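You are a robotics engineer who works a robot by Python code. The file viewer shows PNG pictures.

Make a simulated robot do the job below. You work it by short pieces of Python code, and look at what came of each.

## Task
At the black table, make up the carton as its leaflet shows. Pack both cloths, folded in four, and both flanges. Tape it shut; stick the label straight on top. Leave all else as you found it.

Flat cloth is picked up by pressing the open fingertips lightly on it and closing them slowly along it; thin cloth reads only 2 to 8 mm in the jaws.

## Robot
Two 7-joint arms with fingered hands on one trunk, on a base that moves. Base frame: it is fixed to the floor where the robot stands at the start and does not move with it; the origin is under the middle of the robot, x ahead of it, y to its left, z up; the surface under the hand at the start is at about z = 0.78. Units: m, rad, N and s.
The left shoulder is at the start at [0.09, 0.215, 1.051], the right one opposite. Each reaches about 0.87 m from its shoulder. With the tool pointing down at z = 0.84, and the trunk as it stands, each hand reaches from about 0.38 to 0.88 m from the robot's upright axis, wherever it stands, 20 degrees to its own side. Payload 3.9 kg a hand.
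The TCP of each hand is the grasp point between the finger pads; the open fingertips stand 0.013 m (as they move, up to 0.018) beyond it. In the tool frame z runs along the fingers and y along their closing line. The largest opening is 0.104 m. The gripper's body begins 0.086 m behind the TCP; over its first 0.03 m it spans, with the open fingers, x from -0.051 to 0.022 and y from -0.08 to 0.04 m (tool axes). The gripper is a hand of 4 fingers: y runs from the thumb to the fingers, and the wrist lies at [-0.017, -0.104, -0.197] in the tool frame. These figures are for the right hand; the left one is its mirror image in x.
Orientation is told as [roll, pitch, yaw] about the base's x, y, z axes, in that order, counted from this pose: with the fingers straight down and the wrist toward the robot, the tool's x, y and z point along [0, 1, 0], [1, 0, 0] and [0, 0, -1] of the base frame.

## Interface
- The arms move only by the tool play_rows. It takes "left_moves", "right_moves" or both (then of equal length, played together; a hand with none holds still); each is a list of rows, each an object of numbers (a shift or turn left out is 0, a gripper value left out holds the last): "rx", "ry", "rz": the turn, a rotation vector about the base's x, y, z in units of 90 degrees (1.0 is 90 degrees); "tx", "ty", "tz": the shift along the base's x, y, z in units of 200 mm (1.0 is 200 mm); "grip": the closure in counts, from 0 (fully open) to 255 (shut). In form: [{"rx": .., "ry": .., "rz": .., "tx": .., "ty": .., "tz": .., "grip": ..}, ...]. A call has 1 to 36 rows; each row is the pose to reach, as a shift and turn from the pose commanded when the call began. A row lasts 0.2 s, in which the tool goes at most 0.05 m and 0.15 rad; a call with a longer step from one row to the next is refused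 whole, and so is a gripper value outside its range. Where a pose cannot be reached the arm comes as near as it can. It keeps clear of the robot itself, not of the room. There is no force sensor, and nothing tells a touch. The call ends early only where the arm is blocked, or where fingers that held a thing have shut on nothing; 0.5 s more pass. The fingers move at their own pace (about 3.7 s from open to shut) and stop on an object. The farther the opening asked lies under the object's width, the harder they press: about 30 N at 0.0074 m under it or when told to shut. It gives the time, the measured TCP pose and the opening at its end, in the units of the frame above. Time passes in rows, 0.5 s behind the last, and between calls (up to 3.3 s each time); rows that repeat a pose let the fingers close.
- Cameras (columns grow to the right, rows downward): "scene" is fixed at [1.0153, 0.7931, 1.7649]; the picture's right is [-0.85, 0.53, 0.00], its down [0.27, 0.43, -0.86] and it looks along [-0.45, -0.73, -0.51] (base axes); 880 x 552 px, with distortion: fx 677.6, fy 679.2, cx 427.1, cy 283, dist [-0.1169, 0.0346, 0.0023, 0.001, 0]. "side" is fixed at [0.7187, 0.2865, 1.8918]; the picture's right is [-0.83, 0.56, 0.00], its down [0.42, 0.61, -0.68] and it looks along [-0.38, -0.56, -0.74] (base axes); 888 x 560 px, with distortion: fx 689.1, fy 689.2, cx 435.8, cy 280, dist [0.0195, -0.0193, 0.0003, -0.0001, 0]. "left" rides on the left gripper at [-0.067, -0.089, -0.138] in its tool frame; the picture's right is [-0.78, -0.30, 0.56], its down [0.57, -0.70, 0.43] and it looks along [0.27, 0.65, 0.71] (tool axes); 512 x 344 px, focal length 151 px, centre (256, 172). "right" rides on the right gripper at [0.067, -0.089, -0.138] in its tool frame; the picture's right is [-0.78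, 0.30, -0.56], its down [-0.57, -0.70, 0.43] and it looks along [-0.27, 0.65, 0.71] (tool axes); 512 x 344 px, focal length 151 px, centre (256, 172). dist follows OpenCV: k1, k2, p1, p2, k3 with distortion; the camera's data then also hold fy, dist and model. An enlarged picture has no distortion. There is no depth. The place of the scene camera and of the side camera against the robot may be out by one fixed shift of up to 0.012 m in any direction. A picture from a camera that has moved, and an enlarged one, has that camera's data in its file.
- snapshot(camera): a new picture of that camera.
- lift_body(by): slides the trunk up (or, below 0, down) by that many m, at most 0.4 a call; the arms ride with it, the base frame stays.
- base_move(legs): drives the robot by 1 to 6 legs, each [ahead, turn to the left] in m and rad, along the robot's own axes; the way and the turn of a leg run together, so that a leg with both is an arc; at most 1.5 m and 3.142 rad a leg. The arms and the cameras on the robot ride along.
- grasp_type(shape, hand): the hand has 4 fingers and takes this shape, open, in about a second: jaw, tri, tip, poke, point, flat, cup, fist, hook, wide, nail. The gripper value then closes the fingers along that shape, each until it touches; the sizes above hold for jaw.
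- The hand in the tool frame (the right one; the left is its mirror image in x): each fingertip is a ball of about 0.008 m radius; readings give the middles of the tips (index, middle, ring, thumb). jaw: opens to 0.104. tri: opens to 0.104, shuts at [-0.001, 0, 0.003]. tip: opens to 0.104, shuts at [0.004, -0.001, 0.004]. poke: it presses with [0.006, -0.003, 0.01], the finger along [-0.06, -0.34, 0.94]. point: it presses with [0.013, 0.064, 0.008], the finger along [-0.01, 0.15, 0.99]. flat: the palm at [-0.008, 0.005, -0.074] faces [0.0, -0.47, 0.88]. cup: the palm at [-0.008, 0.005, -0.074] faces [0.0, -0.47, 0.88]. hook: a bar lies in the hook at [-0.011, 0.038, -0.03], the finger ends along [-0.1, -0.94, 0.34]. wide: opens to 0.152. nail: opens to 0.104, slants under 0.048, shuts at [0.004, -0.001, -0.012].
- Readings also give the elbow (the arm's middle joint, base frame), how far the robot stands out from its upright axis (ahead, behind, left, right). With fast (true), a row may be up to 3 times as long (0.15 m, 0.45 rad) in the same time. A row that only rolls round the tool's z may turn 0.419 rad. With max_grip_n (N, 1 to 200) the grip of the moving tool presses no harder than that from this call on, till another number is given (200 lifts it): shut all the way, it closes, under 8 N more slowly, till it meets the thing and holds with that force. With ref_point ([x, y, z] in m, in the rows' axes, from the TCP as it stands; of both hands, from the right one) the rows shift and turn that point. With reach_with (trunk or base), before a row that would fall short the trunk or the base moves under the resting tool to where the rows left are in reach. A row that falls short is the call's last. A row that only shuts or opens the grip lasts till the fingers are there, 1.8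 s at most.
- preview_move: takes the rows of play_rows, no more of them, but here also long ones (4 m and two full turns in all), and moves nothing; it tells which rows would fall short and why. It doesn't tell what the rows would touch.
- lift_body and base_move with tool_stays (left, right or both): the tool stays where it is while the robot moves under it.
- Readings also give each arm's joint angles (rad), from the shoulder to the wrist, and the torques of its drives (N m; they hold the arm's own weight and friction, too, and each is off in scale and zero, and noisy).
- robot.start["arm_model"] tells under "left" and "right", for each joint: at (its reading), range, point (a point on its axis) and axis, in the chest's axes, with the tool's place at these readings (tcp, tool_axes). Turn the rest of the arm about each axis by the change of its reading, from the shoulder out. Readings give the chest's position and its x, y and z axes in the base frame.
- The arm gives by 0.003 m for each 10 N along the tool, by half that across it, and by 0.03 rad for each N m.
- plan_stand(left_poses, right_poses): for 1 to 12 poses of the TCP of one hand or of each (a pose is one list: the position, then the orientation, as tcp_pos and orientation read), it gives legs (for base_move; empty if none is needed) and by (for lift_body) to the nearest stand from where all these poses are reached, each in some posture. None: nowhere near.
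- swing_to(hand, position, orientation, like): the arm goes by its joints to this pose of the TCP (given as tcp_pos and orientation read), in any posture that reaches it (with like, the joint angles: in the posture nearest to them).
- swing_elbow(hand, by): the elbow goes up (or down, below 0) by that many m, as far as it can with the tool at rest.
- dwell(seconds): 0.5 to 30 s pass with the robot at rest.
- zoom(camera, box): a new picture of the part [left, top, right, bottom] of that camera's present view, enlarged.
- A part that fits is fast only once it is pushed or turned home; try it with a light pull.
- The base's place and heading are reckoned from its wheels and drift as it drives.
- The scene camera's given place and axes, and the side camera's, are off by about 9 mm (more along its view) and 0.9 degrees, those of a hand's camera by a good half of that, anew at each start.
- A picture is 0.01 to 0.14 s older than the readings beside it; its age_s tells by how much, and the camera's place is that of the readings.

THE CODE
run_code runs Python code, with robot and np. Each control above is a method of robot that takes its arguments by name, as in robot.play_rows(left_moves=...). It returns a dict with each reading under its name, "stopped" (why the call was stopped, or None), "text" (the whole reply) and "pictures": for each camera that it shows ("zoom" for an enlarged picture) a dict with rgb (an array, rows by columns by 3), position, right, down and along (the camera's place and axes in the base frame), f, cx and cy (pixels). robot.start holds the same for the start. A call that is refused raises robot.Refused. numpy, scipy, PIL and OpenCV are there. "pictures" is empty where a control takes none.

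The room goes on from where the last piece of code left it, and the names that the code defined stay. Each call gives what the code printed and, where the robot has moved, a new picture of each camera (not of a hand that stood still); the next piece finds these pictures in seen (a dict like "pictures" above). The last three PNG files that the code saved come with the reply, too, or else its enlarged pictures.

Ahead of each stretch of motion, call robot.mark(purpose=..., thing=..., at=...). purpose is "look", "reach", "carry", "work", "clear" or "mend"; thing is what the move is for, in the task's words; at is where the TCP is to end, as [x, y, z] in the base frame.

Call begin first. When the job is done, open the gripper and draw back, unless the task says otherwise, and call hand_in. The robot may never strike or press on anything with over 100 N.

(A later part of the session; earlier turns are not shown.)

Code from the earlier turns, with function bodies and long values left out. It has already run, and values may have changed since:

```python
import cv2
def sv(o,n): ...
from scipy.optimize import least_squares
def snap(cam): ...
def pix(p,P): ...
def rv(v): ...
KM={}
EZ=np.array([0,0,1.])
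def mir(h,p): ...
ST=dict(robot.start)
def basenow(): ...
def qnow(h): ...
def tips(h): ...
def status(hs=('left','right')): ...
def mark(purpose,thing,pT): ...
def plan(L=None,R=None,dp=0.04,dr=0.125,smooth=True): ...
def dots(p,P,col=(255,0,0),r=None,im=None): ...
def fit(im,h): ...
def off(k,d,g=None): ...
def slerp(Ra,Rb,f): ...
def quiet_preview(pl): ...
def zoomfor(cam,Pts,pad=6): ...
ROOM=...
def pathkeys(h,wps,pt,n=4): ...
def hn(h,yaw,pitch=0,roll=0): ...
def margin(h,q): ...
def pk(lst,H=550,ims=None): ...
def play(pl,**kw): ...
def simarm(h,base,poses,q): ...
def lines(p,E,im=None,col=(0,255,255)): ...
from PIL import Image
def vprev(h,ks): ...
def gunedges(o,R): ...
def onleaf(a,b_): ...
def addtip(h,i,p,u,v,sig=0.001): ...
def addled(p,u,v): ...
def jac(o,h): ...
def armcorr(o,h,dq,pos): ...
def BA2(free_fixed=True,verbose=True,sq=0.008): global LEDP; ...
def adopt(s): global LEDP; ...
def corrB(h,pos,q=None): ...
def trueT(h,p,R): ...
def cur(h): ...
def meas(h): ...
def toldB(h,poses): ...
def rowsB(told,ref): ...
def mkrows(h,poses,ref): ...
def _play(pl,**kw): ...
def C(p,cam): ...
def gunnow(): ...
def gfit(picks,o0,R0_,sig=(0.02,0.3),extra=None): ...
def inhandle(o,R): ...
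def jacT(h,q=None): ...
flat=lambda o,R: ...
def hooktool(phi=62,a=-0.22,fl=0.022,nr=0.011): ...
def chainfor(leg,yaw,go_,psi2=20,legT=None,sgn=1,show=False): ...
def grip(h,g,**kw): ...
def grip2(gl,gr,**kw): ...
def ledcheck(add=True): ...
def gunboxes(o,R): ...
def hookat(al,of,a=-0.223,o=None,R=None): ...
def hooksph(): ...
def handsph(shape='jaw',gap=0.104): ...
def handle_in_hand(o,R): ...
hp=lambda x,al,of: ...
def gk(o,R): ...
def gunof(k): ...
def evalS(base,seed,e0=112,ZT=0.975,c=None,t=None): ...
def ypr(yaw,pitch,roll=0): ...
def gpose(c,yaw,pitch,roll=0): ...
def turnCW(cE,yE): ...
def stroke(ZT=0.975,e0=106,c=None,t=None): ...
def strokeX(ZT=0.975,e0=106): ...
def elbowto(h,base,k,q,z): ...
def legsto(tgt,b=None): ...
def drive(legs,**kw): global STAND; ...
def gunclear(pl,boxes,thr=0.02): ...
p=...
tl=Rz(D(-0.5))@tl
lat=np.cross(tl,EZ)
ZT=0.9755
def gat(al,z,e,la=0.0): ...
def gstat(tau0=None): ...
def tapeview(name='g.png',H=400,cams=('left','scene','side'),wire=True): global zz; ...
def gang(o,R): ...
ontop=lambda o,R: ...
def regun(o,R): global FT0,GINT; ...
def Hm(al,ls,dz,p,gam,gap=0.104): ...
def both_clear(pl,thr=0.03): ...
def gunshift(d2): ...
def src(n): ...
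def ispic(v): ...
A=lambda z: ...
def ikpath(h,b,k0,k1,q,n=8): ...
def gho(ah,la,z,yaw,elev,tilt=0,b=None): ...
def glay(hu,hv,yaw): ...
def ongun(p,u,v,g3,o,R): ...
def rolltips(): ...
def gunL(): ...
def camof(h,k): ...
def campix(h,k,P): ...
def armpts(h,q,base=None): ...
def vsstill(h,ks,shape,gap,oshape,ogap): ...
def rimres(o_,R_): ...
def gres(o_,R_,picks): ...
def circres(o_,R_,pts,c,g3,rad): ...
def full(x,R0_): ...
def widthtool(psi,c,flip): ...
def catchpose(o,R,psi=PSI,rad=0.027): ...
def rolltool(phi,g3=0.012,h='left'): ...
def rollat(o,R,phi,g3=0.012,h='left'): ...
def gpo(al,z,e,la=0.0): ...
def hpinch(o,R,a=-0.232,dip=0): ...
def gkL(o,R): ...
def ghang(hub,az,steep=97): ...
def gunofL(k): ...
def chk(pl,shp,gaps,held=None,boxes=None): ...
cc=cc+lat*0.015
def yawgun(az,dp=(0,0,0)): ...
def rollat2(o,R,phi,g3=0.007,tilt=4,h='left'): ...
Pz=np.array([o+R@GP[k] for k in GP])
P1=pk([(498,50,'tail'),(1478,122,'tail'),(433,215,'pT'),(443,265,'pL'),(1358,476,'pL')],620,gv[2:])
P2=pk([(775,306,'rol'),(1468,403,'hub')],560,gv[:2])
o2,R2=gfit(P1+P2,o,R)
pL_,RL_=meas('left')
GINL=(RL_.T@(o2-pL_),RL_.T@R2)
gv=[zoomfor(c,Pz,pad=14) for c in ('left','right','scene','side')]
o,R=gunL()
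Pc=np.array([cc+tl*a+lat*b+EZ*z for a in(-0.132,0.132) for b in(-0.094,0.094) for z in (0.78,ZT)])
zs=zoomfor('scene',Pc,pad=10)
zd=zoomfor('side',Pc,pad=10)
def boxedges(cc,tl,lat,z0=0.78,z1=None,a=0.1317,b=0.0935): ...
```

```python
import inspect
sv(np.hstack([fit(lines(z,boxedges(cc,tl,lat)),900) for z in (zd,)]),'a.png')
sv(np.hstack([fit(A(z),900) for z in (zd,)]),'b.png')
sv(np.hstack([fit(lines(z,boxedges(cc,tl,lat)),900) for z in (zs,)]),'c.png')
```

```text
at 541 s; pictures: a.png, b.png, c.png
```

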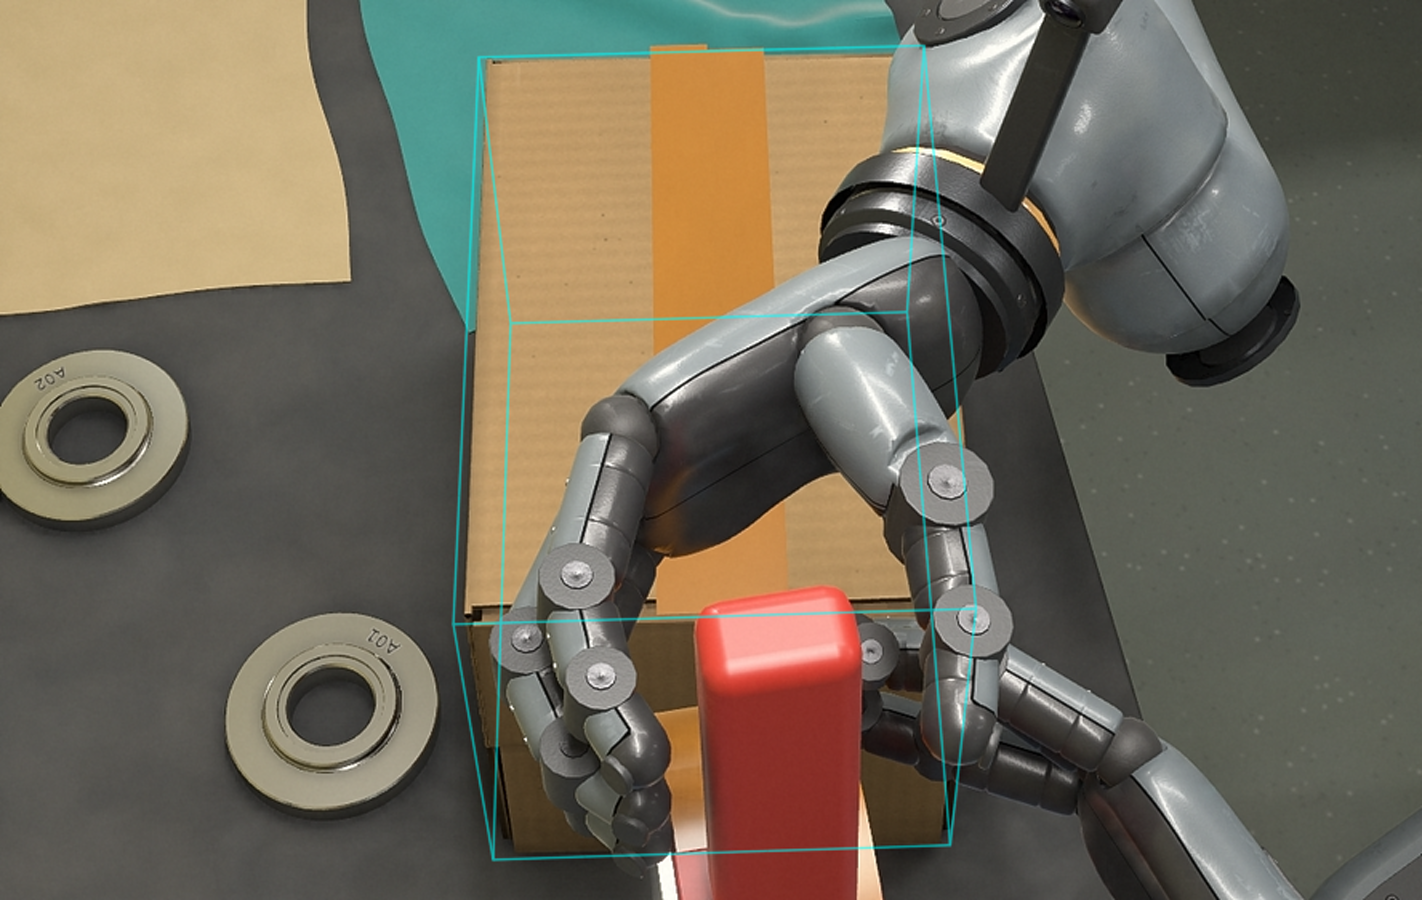

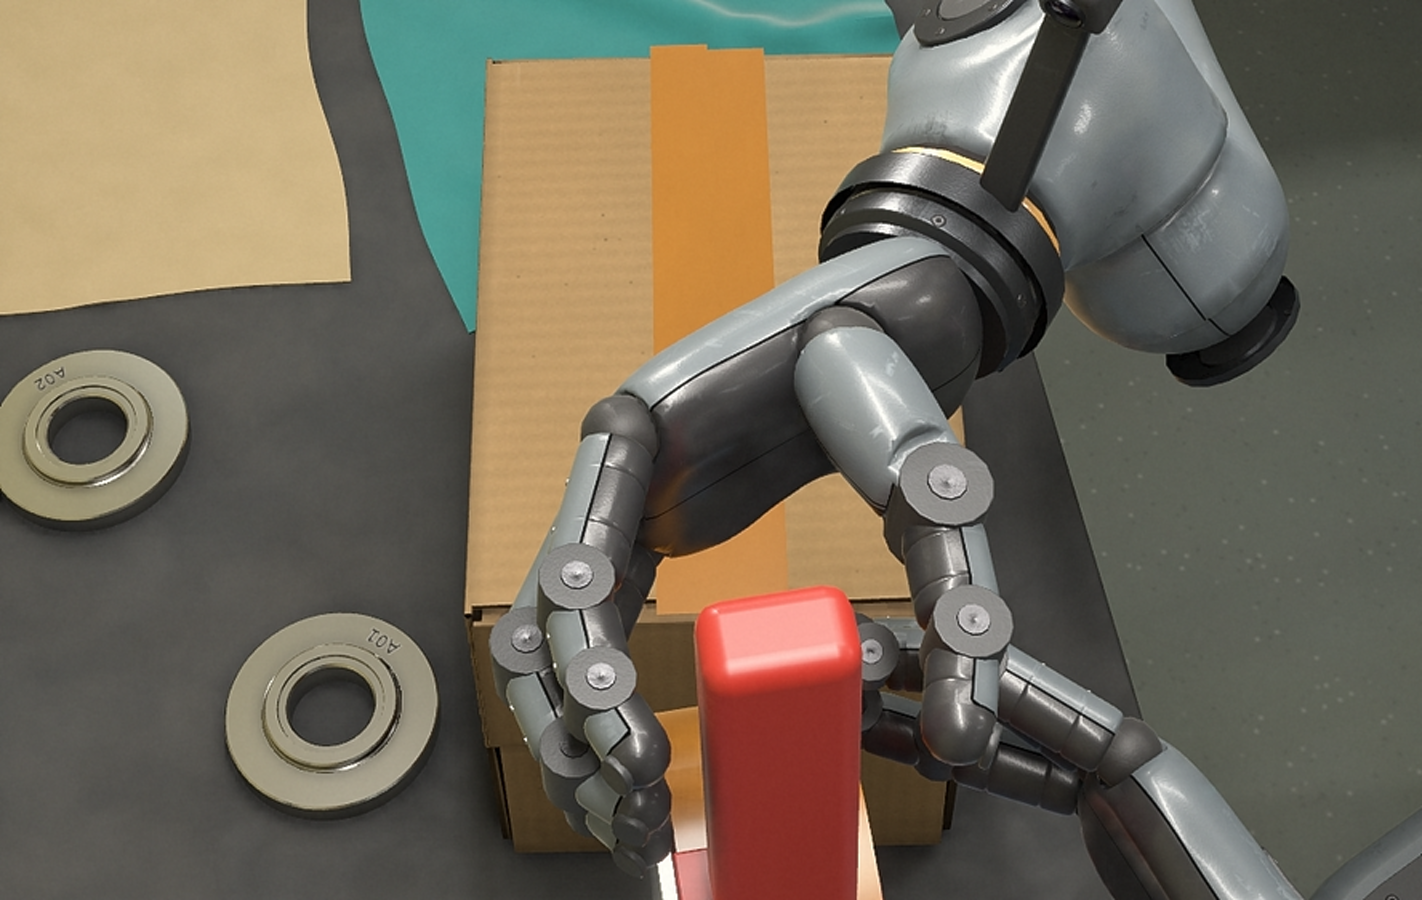

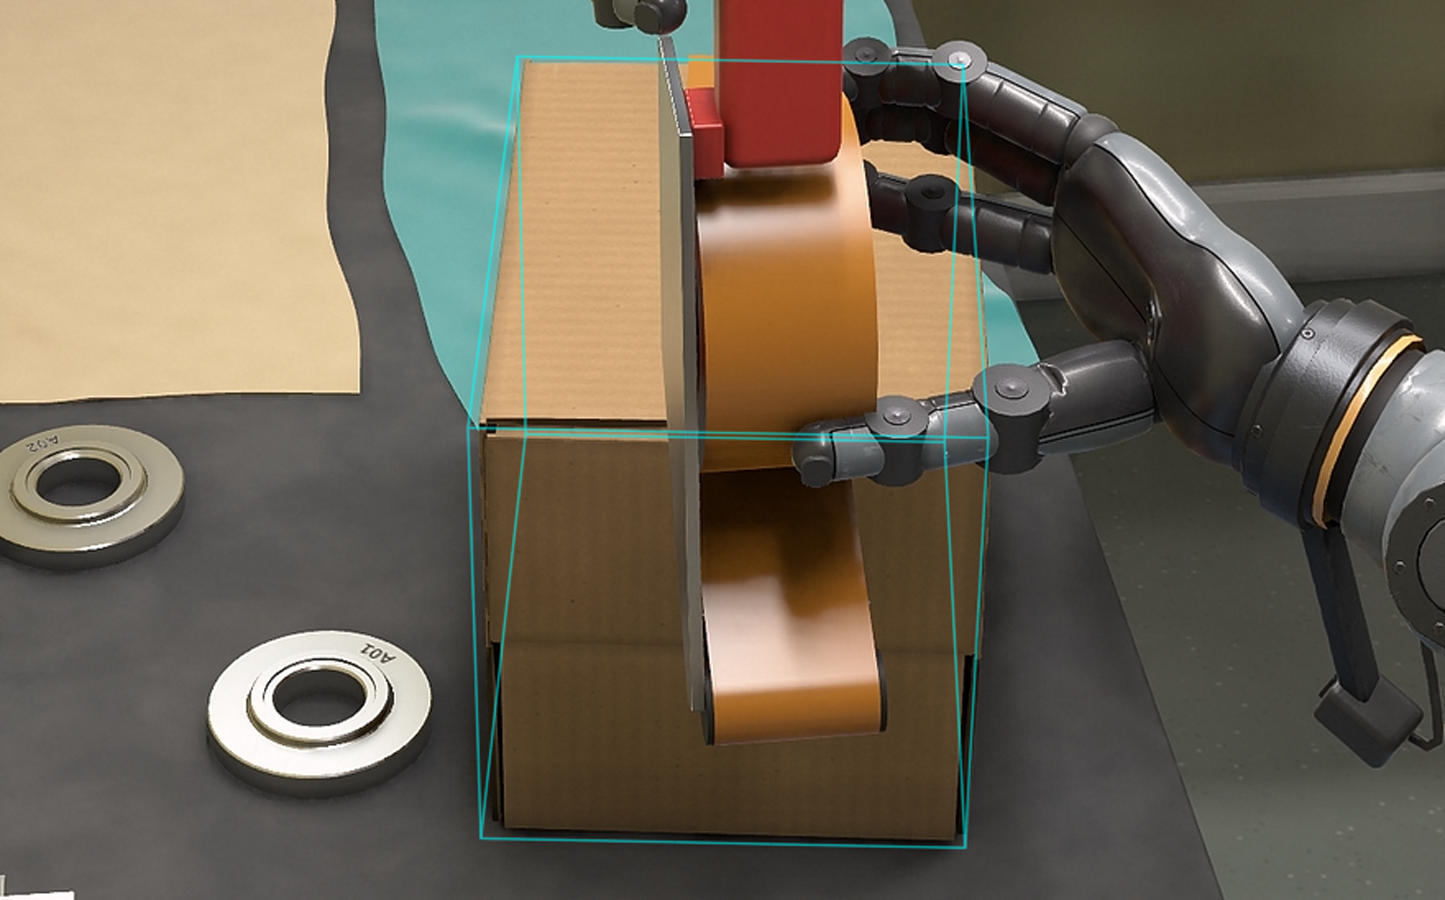

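```python
import os
print(os.getcwd(), [f for f in os.listdir('.') if 'leaf' in f])
# carton refit from flap corners
pkc=pk([(488,59,(-1,1)),(466,611,(1,1))],900,(zd,))+pk([(523,60,(-1,1)),(480,422,(1,1)),(504,827,(2,1)),(955,838,(2,-1))],900,(zs,))+pk([(515,852,(2,1)),(941,843,(2,-1))],900,(zd,))
def f(x):
    t=np.array([np.cos(x[2]),np.sin(x[2]),0]); l=np.cross(t,EZ); r=[]
    for p,u,v,(a,b) in pkc:
        P=np.r_[x[:2],0]+(t*a*0.125+l*b*0.0935+EZ*ZT if abs(a)==1 else t*0.1317+l*b*0.0868+EZ*0.7835)
        uu,vv=pix(p,P[None]); sc=((P-p['position'])@p['along'])/p['f']*1000; r+=[(uu[0]-u)*sc,(vv[0]-v)*sc]
    return r
s=least_squares(f,[cc[0],cc[1],np.arctan2(tl[1],tl[0])]); print(s.x,np.degrees(s.x[2]),np.round(s.fun,1))
gv=[zoomfor(c,Pz,pad=22) for c in ('left','right','scene','side')]
sv(np.hstack([fit(A(z),620) for z in gv[2:]]),'a.png'); sv(np.hstack([fit(A(z),600) for z in gv[:2]]),'b.png')
im=np.array(Image.open('leafrect.png')); print(im.shape); sv(fit(im,1100) if im.shape[1]*1100/im.shape[0]<2000 else fit(im,800),'c.png')
```

```text
/workdir/runs/start0 ['leaf2.png', 'leaf.png', 'leafrect.png']
[ 0.4529 -0.0745  1.4129] 80.95332552822283 [-0.4  3.4 -1.3 -2.4  0.9  1.3 -0.8 -2.5  0.7  1.1  0.3  0.6  0.5  0.2  0.1 -1.1]
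(1300, 1500, 3)
at 541 s; pictures: a.png, b.png, c.png
```

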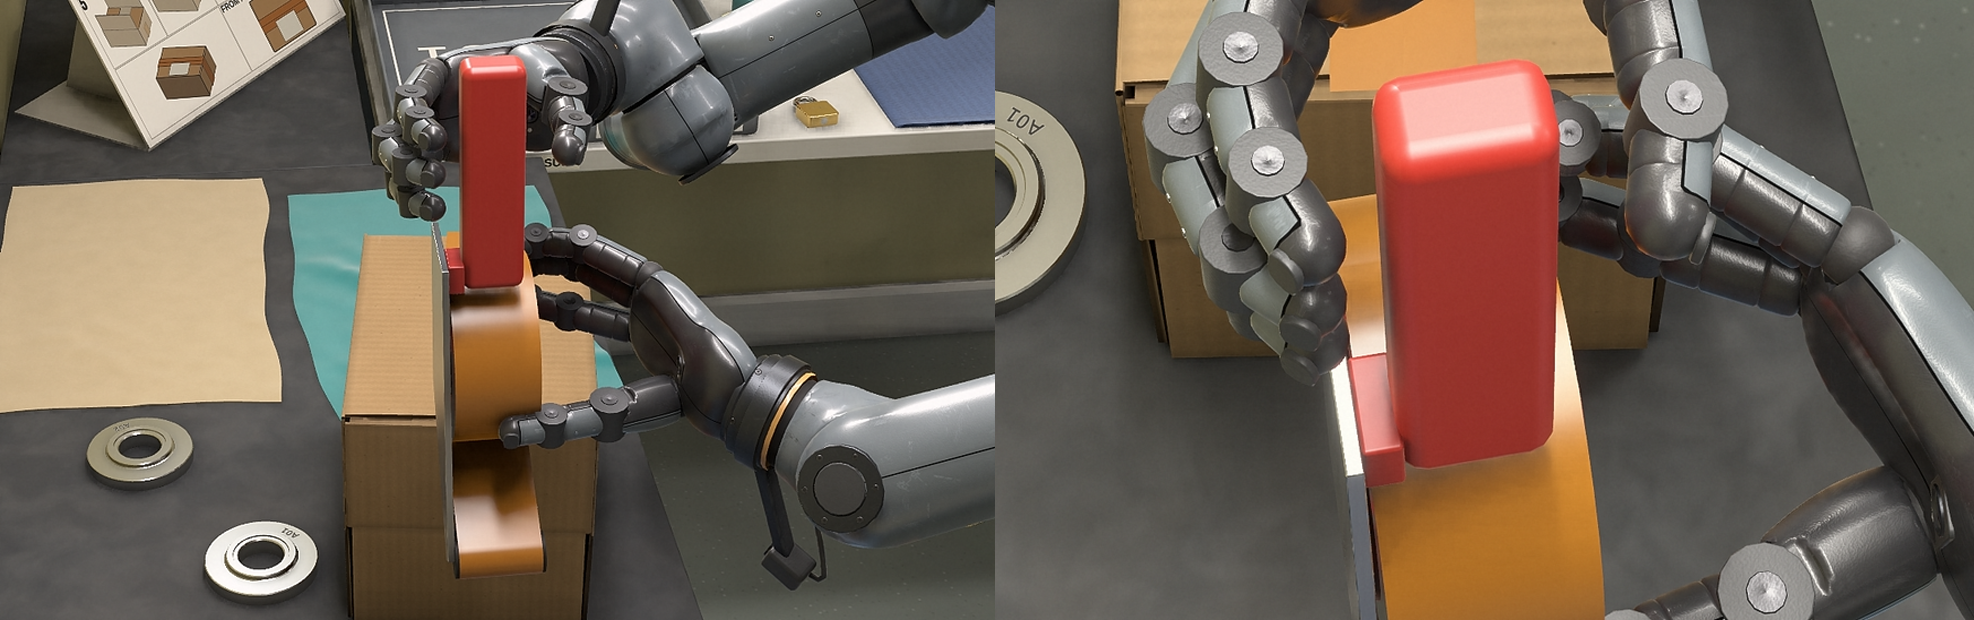

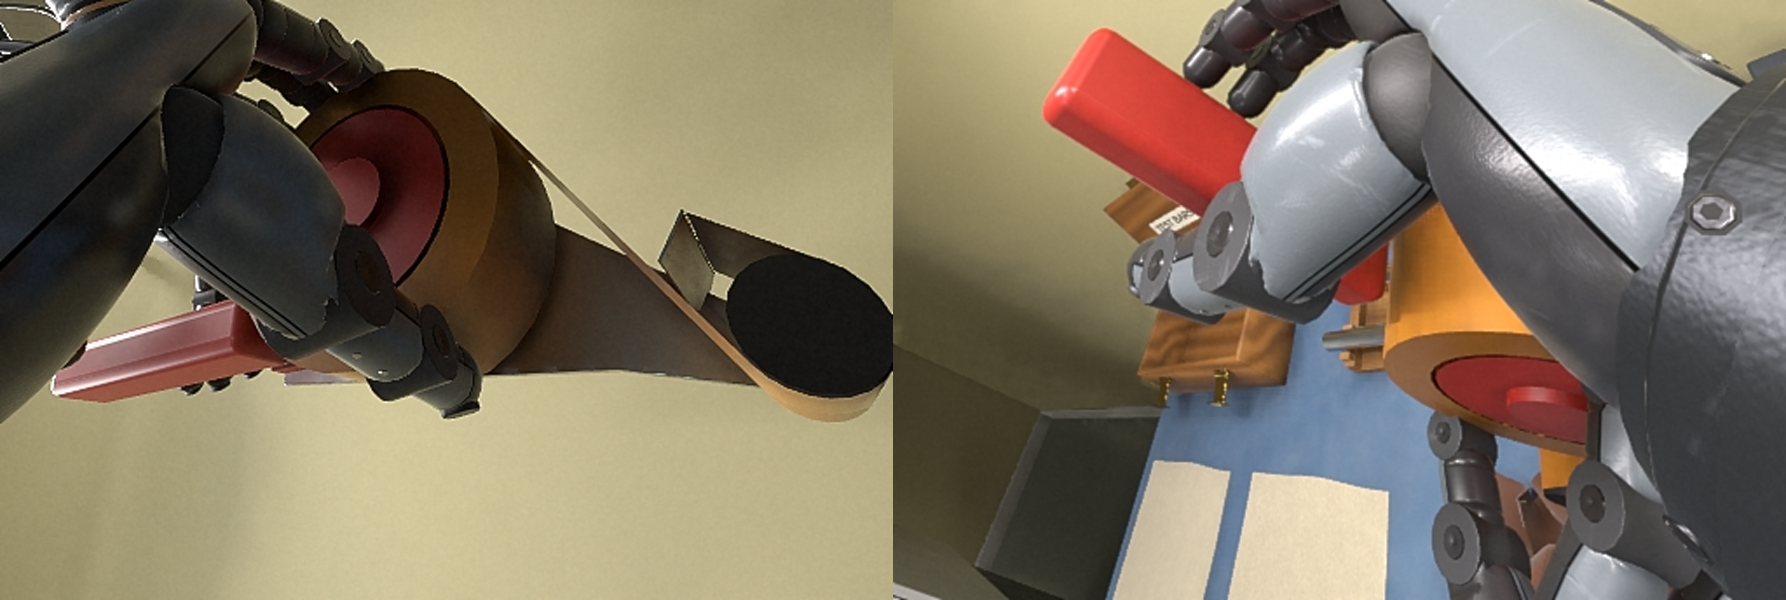

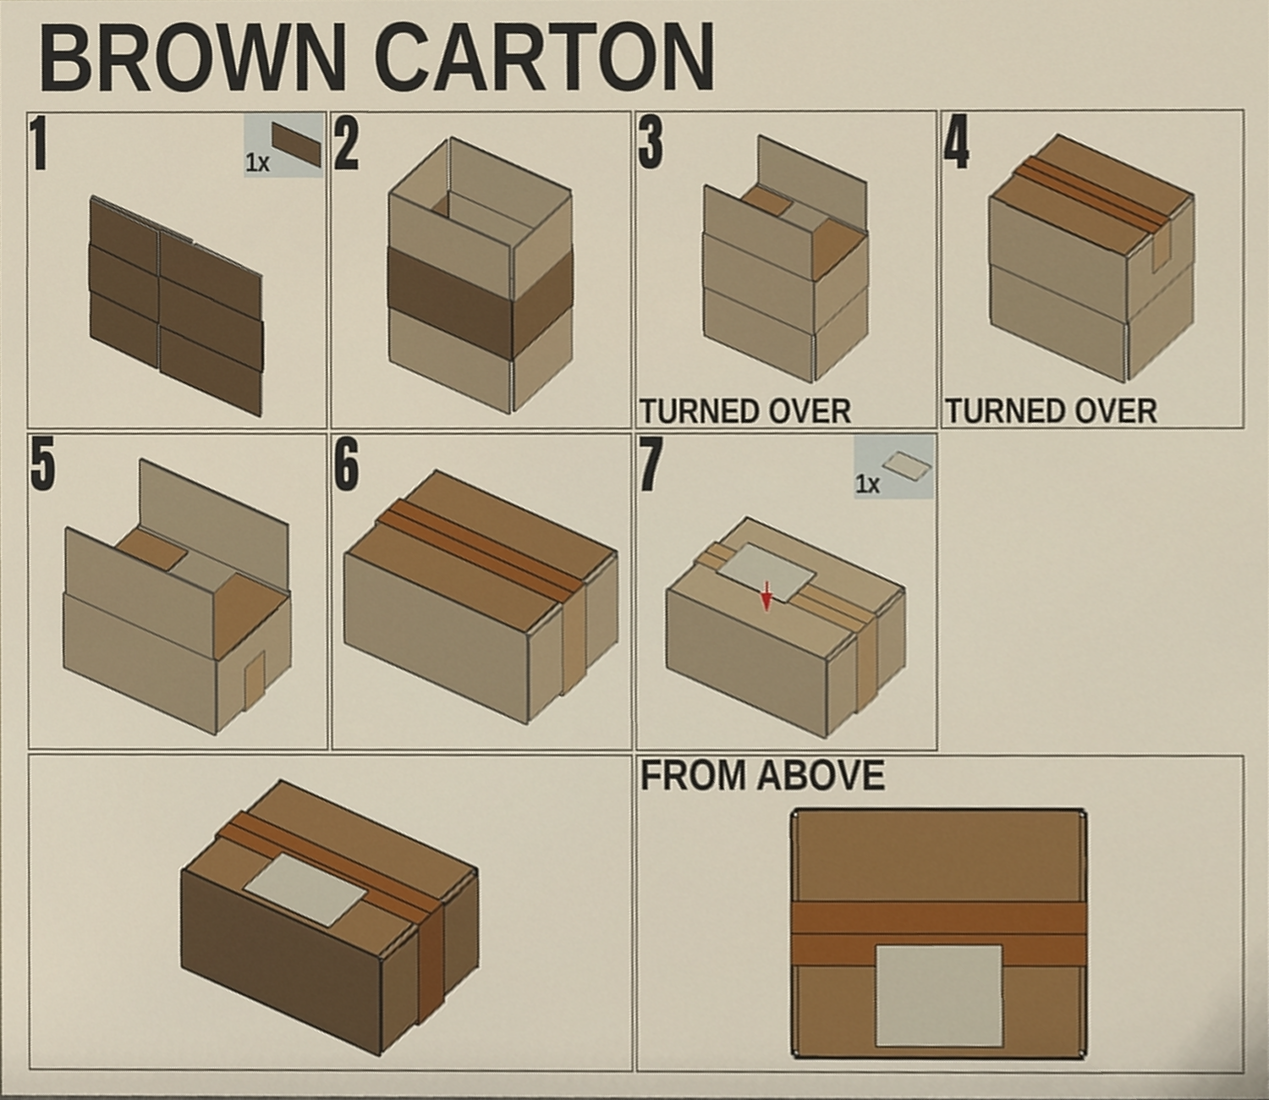

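```python
cc=np.array([0.4529,-0.0745,0]); tl=np.array([np.cos(1.4129),np.sin(1.4129),0]); lat=np.cross(tl,EZ)
CBX=[('carton',cc+EZ*0.878,np.array([tl,lat,EZ]),np.array([0.1317,0.0935,0.098]))]
P1=pk([(492,63,'tail'),(1464,113,'tail'),(435,224,'pT'),(443,271,'pL'),(1355,474,'pL'),(456,566,'rolF')],620,gv[2:])
P2=pk([(810,326,'rol'),(1548,408,'hub'),(683,211,'blade')],600,gv[:2])
o,R=gunL(); o2,R2=gfit(P1+P2,o,R); print(o2,R2)
sv(np.hstack([fit(lines(z,gunedges(o2,R2)),620) for z in gv[2:]]),'a.png')
sv(np.hstack([fit(lines(z,gunedges(o2,R2)),600) for z in gv[:2]]),'b.png')
```

```text
res [ 0.3  2.2 -0.   0.7 -5.9  0.6  1.1 -0.9 -0.5  0.2 -0.  -6.5 -0.7  1.2  3.6  2.3 -0.4  1.8]
[0.4965 0.3106 1.0689] [[ 0.0008  0.0009 -1.    ]
 [ 0.0524 -0.9986 -0.0008]
 [-0.9986 -0.0524 -0.0008]]
Traceback (most recent call last):
  File "code320", line 6, in <module>
    sv(np.hstack([fit(lines(z,gunedges(o2,R2)),620) for z in gv[2:]]),'a.png')
                              ~~~~~~~~^^^^^^^
  File "code157", line 5, in gunedges
    E=boxedges([-0.293,0.015,-0.016],[-0.166,0.037,0.016],o,R)
  File "code317", line 5, in boxedges
    c=[cc+tl*x+lat*y for x,y in((-a,-b),(a,-b),(a,b),(-a,b))]; E=[]
          ~~^~
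TypeError: can't multiply sequence by non-int of type 'float'
at 541 s; pictures: none, as the robot has not moved
```

```python
cartedges=boxedges
def boxedges(lo,hi,o,R):
    lo=np.array(lo,float); hi=np.array(hi,float); E=[]
    for ax in range(3):
        a,b=[i for i in range(3) if i!=ax]
        for sa in (0,1):
            for sb in (0,1):
                p=lo.copy(); p[a]=(lo,hi)[sa][a]; p[b]=(lo,hi)[sb][b]; q=p.copy(); q[ax]=hi[ax]; E.append((o+R@p,o+R@q))
    return E
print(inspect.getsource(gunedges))
sv(np.hstack([fit(lines(z,gunedges(o2,R2)),620) for z in gv[2:]]),'a.png')
sv(np.hstack([fit(lines(z,gunedges(o2,R2)),600) for z in gv[:2]]),'b.png')
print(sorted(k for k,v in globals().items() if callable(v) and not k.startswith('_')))
```

```text
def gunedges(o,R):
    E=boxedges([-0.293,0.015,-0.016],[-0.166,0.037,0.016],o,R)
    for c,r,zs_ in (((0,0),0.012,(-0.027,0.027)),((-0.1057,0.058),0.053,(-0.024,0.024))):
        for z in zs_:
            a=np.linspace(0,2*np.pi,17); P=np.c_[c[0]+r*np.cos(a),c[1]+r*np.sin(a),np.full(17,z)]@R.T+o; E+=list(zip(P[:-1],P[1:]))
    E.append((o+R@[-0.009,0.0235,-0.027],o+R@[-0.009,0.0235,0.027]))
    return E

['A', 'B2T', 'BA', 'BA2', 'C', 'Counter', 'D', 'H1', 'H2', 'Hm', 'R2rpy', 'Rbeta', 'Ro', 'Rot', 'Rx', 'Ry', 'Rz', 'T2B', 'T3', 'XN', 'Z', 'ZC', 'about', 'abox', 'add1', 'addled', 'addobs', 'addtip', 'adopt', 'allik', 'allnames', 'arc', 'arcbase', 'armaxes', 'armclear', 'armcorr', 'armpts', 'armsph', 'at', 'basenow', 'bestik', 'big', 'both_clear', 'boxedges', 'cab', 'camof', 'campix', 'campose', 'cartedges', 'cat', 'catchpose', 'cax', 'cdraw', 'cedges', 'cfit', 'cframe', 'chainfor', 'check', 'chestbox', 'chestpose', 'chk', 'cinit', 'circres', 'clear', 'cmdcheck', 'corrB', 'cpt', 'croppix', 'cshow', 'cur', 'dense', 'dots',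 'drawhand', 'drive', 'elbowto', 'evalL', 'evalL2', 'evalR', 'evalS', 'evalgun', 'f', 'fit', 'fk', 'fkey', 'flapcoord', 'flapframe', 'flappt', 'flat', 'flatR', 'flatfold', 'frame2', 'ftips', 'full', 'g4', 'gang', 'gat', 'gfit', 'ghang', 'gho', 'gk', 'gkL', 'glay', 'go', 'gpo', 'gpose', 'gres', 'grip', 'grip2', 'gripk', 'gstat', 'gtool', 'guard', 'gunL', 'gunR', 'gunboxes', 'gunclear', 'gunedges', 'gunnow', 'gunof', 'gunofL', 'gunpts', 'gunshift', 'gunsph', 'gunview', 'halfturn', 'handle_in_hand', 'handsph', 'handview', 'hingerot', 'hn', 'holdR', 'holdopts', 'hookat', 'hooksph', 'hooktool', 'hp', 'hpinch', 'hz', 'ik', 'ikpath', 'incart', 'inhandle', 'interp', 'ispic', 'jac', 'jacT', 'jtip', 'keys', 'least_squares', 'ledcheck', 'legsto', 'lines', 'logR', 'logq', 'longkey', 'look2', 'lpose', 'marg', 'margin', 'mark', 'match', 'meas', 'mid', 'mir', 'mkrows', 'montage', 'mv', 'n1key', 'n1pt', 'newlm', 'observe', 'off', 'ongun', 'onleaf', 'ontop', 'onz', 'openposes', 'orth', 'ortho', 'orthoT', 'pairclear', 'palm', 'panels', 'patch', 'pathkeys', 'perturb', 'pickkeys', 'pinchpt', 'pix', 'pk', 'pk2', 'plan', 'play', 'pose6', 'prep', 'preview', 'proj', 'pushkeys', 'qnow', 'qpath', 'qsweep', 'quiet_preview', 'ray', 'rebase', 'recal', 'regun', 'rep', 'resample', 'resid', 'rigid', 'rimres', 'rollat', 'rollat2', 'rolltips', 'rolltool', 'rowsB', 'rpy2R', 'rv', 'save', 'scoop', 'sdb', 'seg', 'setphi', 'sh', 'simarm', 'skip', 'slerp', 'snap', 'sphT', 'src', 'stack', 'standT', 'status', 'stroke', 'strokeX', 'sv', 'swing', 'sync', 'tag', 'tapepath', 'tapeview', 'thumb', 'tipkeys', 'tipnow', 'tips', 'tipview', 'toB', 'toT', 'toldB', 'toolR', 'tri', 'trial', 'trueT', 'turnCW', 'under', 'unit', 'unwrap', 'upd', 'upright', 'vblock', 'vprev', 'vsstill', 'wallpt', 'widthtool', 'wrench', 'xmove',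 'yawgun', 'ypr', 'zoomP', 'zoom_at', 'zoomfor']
at 541 s; pictures: a.png, b.png
```

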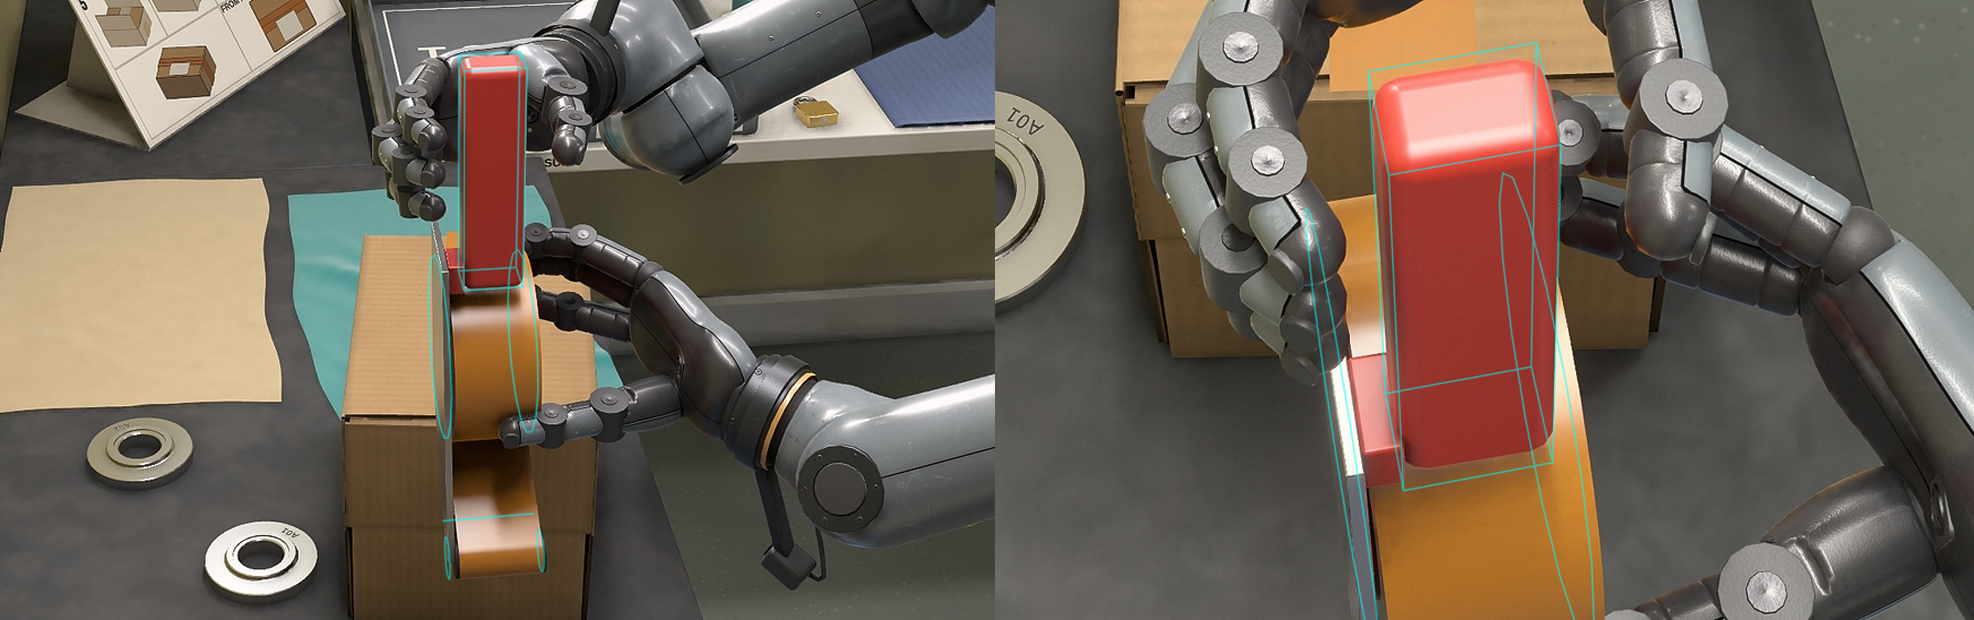

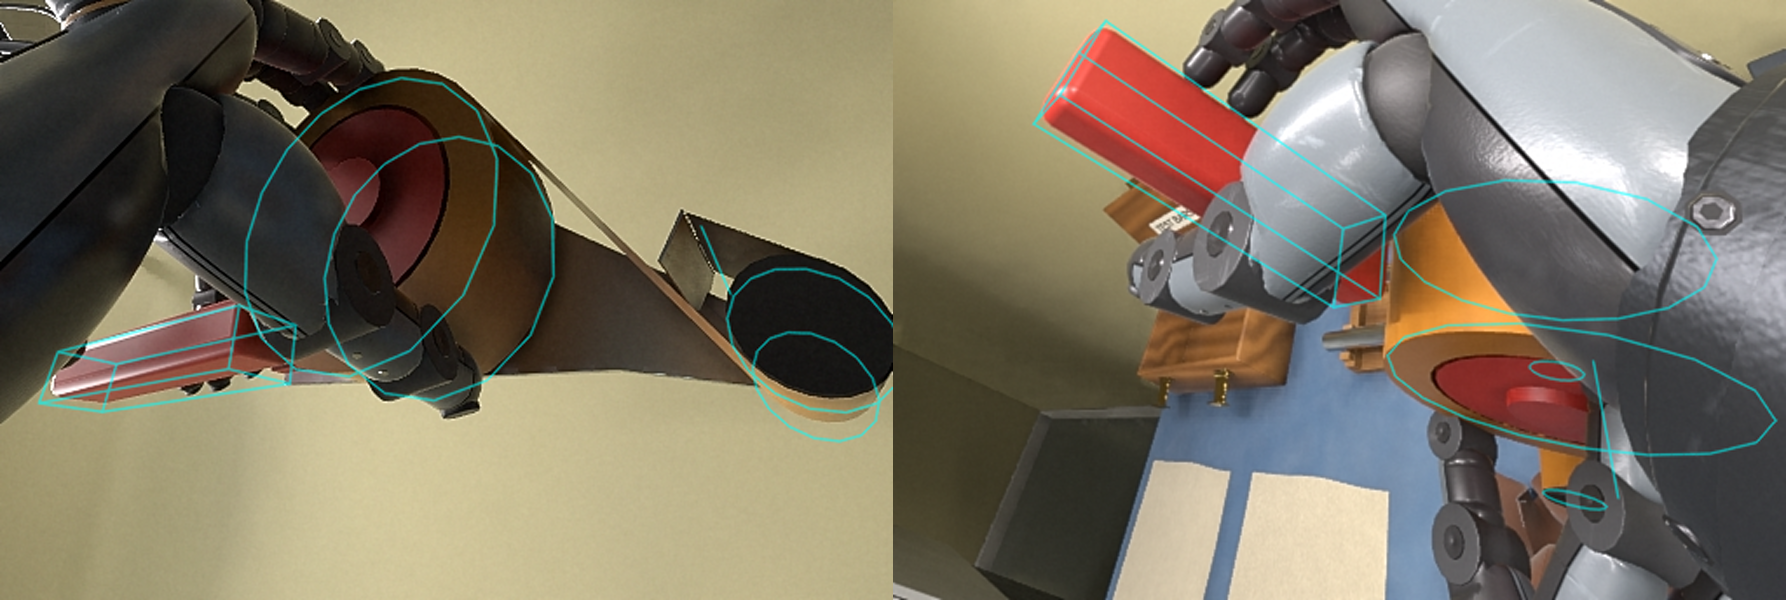

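```python
pL_,RL_=meas('left'); GINL=(RL_.T@(o2-pL_),RL_.T@R2)
JT=np.array([[0.012,0.059,0.003],[-0.011,0.06,0.004],[-0.035,0.06,0],[0,-0.06,0.001]])
def brace(h,c,n,pitch=10,over=0.0):
    """open jaw, tips on the wall point c (wall's outward normal n)"""
    yaw=np.degrees(np.arctan2(-n[1],-n[0])); R=hn(h,yaw,pitch)
    for _ in range(3):
        d=mir(h,JT)@R.T@(-n); e=d[:3].max()-d[3]; R=rv(np.cross(R[:,1],n)*e/0.12)@R
    d=mir(h,JT)@R.T@(-n); return (c+n*(d.max()+0.008-over),R,0)
kb=brace('right',cc-tl*0.1317+EZ*0.94,-tl,12); print(np.round((mir('right',JT)@kb[1].T+kb[0]-cc)@np.array([tl,lat,EZ]).T,4))
pR,RR=cur('right'); print(np.round(RR,2)); print(np.round(kb[1],2))
Rk=[(pR-RR[:,2]*0.03-tl*0.03,RR,60),(pR-tl*0.22-EZ*0.03,slerp(RR,kb[1],0.3),0),(cc-tl*0.12+EZ*1.16,slerp(RR,kb[1],0.7),0),off(kb,-tl*0.05+EZ*0.07),off(kb,-tl*0.012)]
o,R=gunL()
Lk=[cur('left'),cur('left'),gkL(*gpo(0.28,1.06,80)),gkL(*gpo(0.16,1.04,62)),gkL(*gpo(0.09,1.003,55))]
Rk2=pathkeys('right',Rk,np.zeros(3)); Lk2=pathkeys('left',Lk,np.zeros(3))
pl=plan(Lk2,Rk2); print(quiet_preview(pl))
chk(pl,{'left':'wide','right':'jaw'},{'left':0.097,'right':0.09},'left',ROOM+CBX)
ks=[gkL(*gpo(*x)) for x in [(0.09,1.003,55),(0.09,0.984,55),(0.125,0.984,48),(0.135,0.979,30),(0.138,0.968,15),(0.138,0.94,7),(0.138,0.912,2)]]
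q=simarm('left',basenow(),[k[:2] for k in pl['left']],qnow('left'))[-1][0]
for a,b in zip(ks[:-1],ks[1:]):
    r=ikpath('left',basenow(),a,b,q)[-1]; q=r[0]; print(np.round(q,2),'%.4f'%r[1],'m %.2f'%margin('left',q),np.round(r[3][3],2),np.round(r[3][6],2))
print(KM['left']['lim'].T)
print(vprev('left',[k for k in ks]))
```

```text
[[-0.1397  0.0592  0.9511]
 [-0.1435  0.06    0.9284]
 [-0.1524  0.0597  0.9058]
 [-0.1397 -0.0599  0.9398]]
[[ 0.    1.    0.03]
 [-0.06 -0.03  1.  ]
 [ 1.   -0.01  0.06]]
[[ 0.04  0.98  0.19]
 [ 0.2  -0.19  0.96]
 [ 0.98  0.   -0.21]]
every row is in reach
left fingertips at the last pose, as now bent (base frame): [[0.401, -0.185, 1.157], [0.411, -0.171, 1.172], [0.422, -0.152, 1.181], [0.455, -0.122, 1.073]]
right fingertips at the last pose, as now bent (base frame): [[0.338, -0.393, 0.946], [0.336, -0.397, 0.926], [0.331, -0.403, 0.905], [0.276, -0.355, 0.936]]
left n 20 ik 0.0000 m 0.63 [ 1.2  0.4 -1.6  1.4 -1.6 -1.   2.1] box [(40, 19, 'carton'), (45, 18, 'carton'), (64, 17, 'carton'), (89, 16, 'carton')]
right n 20 ik 0.0001 m 0.05 [-0.7  0.9  0.1  1.7  0.   0.6  2.2] box [(12, 19, 'carton'), (29, 18, 'carton'), (48, 17, 'carton'), (60, 16, 'carton')]
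arms [59, 78, 80, 93, 116, 144, 170, 195, 217, 239, 257, 275, 290, 300, 310, 320, 328, 324, 292, 263]
gun-other [26, 33, 46, 67, 99, 135, 167, 196, 222, 246, 265, 280, 289, 290, 291, 294, 290, 267, 227, 201]
gun-box [(12, 19, 'carton'), (23, 18, 'carton'), (42, 17, 'carton')]
[ 1.18  0.39 -1.59  1.35 -1.7  -0.98  2.16] 0.0000 m 0.79 [0.1  0.41 1.15] [0.32 0.12 1.04]
[ 1.14  0.45 -1.58  1.33 -1.73 -1.06  2.32] 0.0000 m 0.69 [0.09 0.42 1.15] [0.33 0.16 1.03]
[ 1.02  0.41 -1.53  1.21 -1.72 -1.22  2.56] 0.0000 m 0.44 [0.08 0.42 1.12] [0.33 0.18 1.  ]
[ 0.91  0.33 -1.48  1.08 -1.7  -1.33  2.77] 0.0000 m 0.24 [0.07 0.39 1.08] [0.33 0.19 0.96]
[ 0.84  0.23 -1.46  0.89 -1.7  -1.4   2.93] 0.0001 m 0.07 [0.06 0.36 1.06] [0.33 0.18 0.92]
[ 0.77  0.19 -1.44  0.83 -1.69 -1.42  2.95] 0.0103 m 0.05 [0.05 0.35 1.05] [0.32 0.19 0.89]
[[-1.1519 -0.4014 -2.5656  0.0349 -2.8623 -2.0071 -3.002 ]
 [ 2.9671  2.5656  2.5656  2.5133  2.8623  2.0071  3.002 ]]
left hand would fall short: row 7 (row 7: joint 7 at its end (1 is at the shoulder); short by 0.014 m and 0.035 rad; another posture of the arm reaches the last pose; with reach_with the robot looks for a place from which the rows are in reach)
at 541 s; pictures: scene, side
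```

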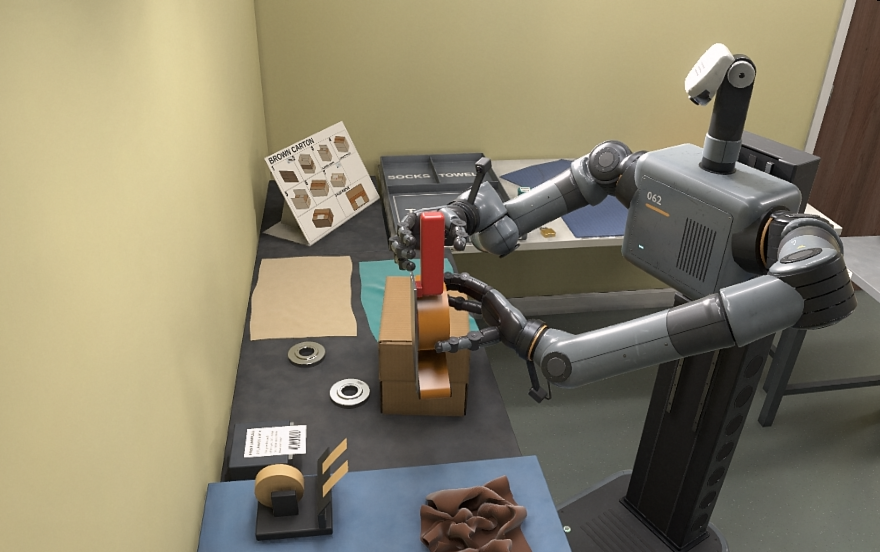

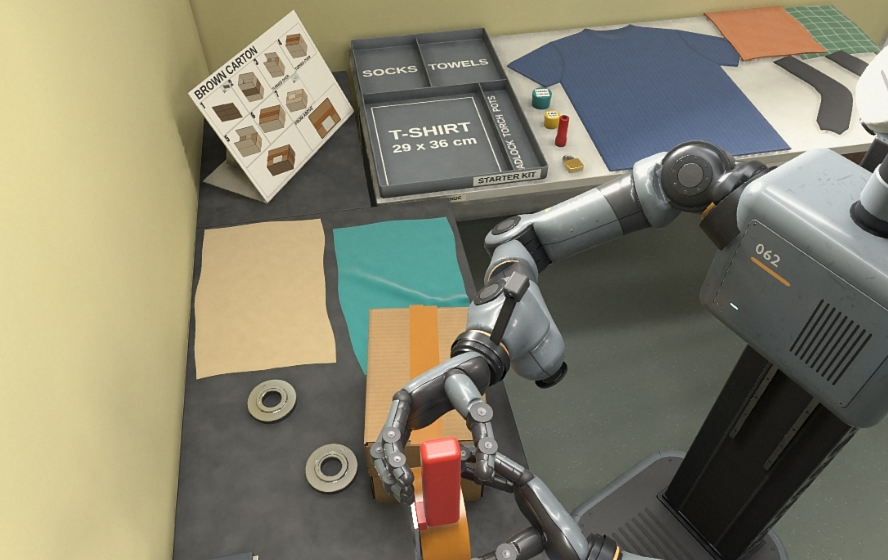

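```python
Rk=[(pR-RR[:,2]*0.03-tl*0.03,RR,60),(pR-tl*0.22-EZ*0.04+lat*0.04,slerp(RR,kb[1],0.3),0),(cc-tl*0.12+EZ*1.13+lat*0.03,slerp(RR,kb[1],0.7),0),off(kb,-tl*0.05+EZ*0.07),off(kb,-tl*0.012)]
Rk2=pathkeys('right',Rk,np.zeros(3)); pl=plan(Lk2,Rk2); t=quiet_preview(pl); print(t[:30])
chk(pl,{'left':'wide','right':'jaw'},{'left':0.097,'right':0.09},'left',ROOM+CBX)
assert t.startswith('every row')
mark('reach','carton',Rk[-1][0]); r=play(pl); print(r['stopped']); status()
tau0={h:np.array(ST[h+'_joint torques']) for h in ('left','right')}
def tview(name='g.png',H=560,cams=('left','scene','side'),wire=True):
    global zz
    o,R=gunL(); Pz=np.vstack([o+R@[-0.05,0.03,0],o+lat*0.05,o-lat*0.05,o+tl*0.04,o-tl*0.05,o-EZ*0.06,o+EZ*0.04])
    zz=[zoomfor(c,Pz,pad=8) for c in cams]
    ims=[fit(lines(z,gunedges(o,R)[12:44]+cartedges(cc,tl,lat)) if wire else A(z),H) for z in zz]
    sv(ims[0],'g0.png'); sv(np.hstack(ims[1:]),name)
tview()
p=snap('right'); sv(cv2.resize(dots(p,tips('right'),r=0.008,im=lines(p,cartedges(cc,tl,lat))),None,fx=2,fy=2),'r.png')
```

```text
every row is in reach
left fin
left n 20 ik 0.0000 m 0.64 [ 1.2  0.4 -1.6  1.4 -1.6 -1.   2.1] box [(40, 19, 'carton'), (44, 18, 'carton'), (63, 17, 'carton'), (91, 16, 'carton')]
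right n 20 ik 0.0001 m 0.06 [-0.8  1.   0.   1.7  0.3  0.6  2.1] box [(12, 19, 'carton'), (28, 18, 'carton'), (48, 17, 'carton'), (60, 15, 'carton')]
arms [58, 77, 79, 90, 111, 138, 165, 191, 210, 230, 248, 268, 284, 299, 311, 322, 329, 322, 290, 263]
gun-other [23, 32, 46, 67, 98, 133, 160, 190, 214, 239, 258, 275, 284, 292, 294, 297, 291, 265, 225, 201]
gun-box [(12, 19, 'carton'), (22, 18, 'carton'), (41, 17, 'carton')]
Traceback (most recent call last):
  File "code323", line 5, in <module>
    mark('reach','carton',Rk[-1][0]); r=play(pl); print(r['stopped']); status()
                                                        ~^^^^^^^^^^^
TypeError: 'bool' object is not subscriptable
at 546 s; pictures: scene, right, left, side
```

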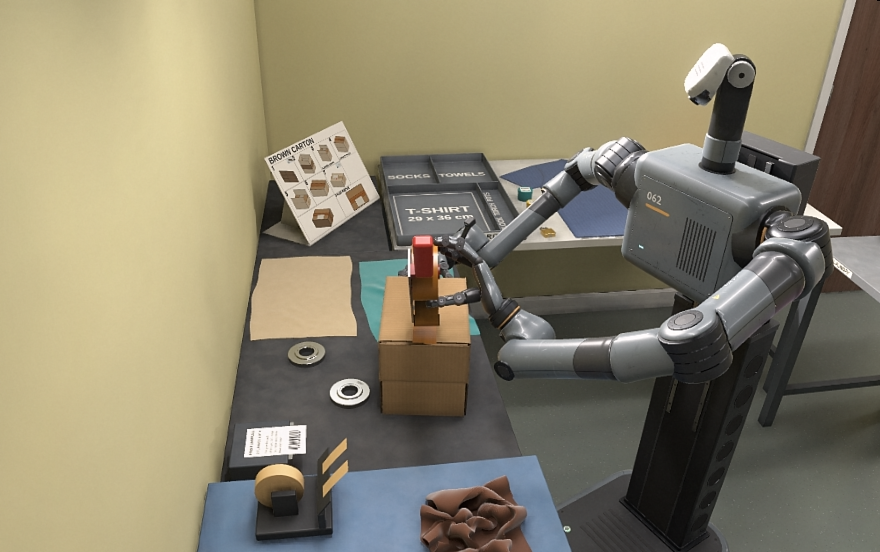

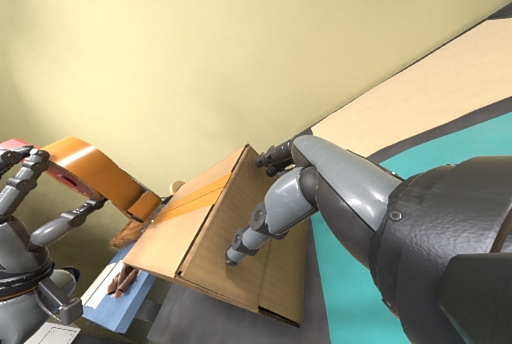

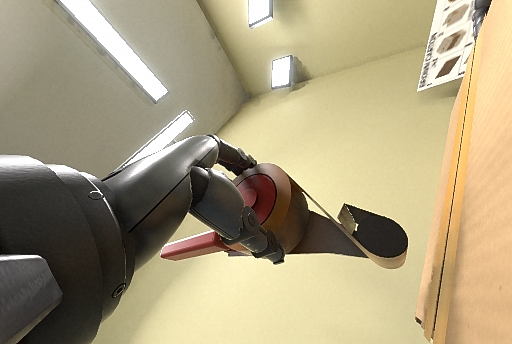

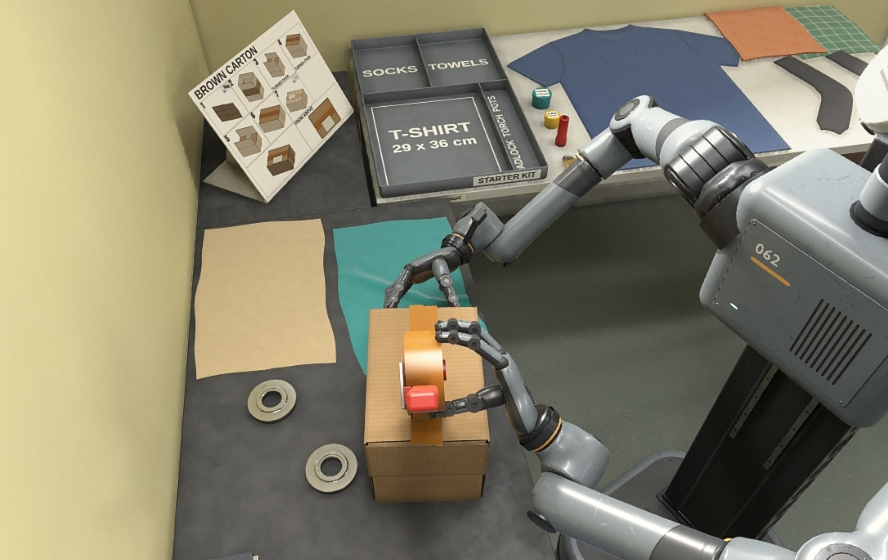

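```python
status()
tau0={h:np.array(ST[h+'_joint torques']) for h in ('left','right')}
def tview(name='g.png',H=560,cams=('left','scene','side'),wire=True):
    global zz
    o,R=gunL(); Pz=np.vstack([o+R@[-0.05,0.03,0],o+lat*0.05,o-lat*0.05,o+tl*0.04,o-tl*0.05,o-EZ*0.06,o+EZ*0.04])
    zz=[zoomfor(c,Pz,pad=8) for c in cams]
    ims=[fit(lines(z,gunedges(o,R)[12:44]+cartedges(cc,tl,lat)) if wire else A(z),H) for z in zz]
    sv(ims[0],'g0.png'); sv(np.hstack(ims[1:]),name)
tview()
p=snap('right'); sv(cv2.resize(dots(p,tips('right'),r=0.008,im=lines(p,cartedges(cc,tl,lat))),None,fx=2,fy=2),'r.png')
```

```text
t 545.5 base [-0.124  0.035  0.411  1.25 ]
left tcp [0.4524 0.0277 1.1175] err [0.6 0.4 0.8] mm [ 0.1 -0.   0.2] gap 0.098 q [ 1.31  0.41 -1.71  1.39 -1.53 -1.06  2.12] tau [17.69, 2.12, 10.47, 4.04, 0.34, -1.33, -0.26]
right tcp [ 0.4289 -0.2268  0.9394] err [ 0.2  0.8 -0.7] mm [0.2 0.  0.1] gap 0.0976 q [-0.76  1.01  0.03  1.7   0.2   0.62  2.09] tau [0.22, 9.41, 8.94, 3.38, -0.15, 0.8, 0.0]
at 552 s; pictures: g0.png, g.png, r.png
```

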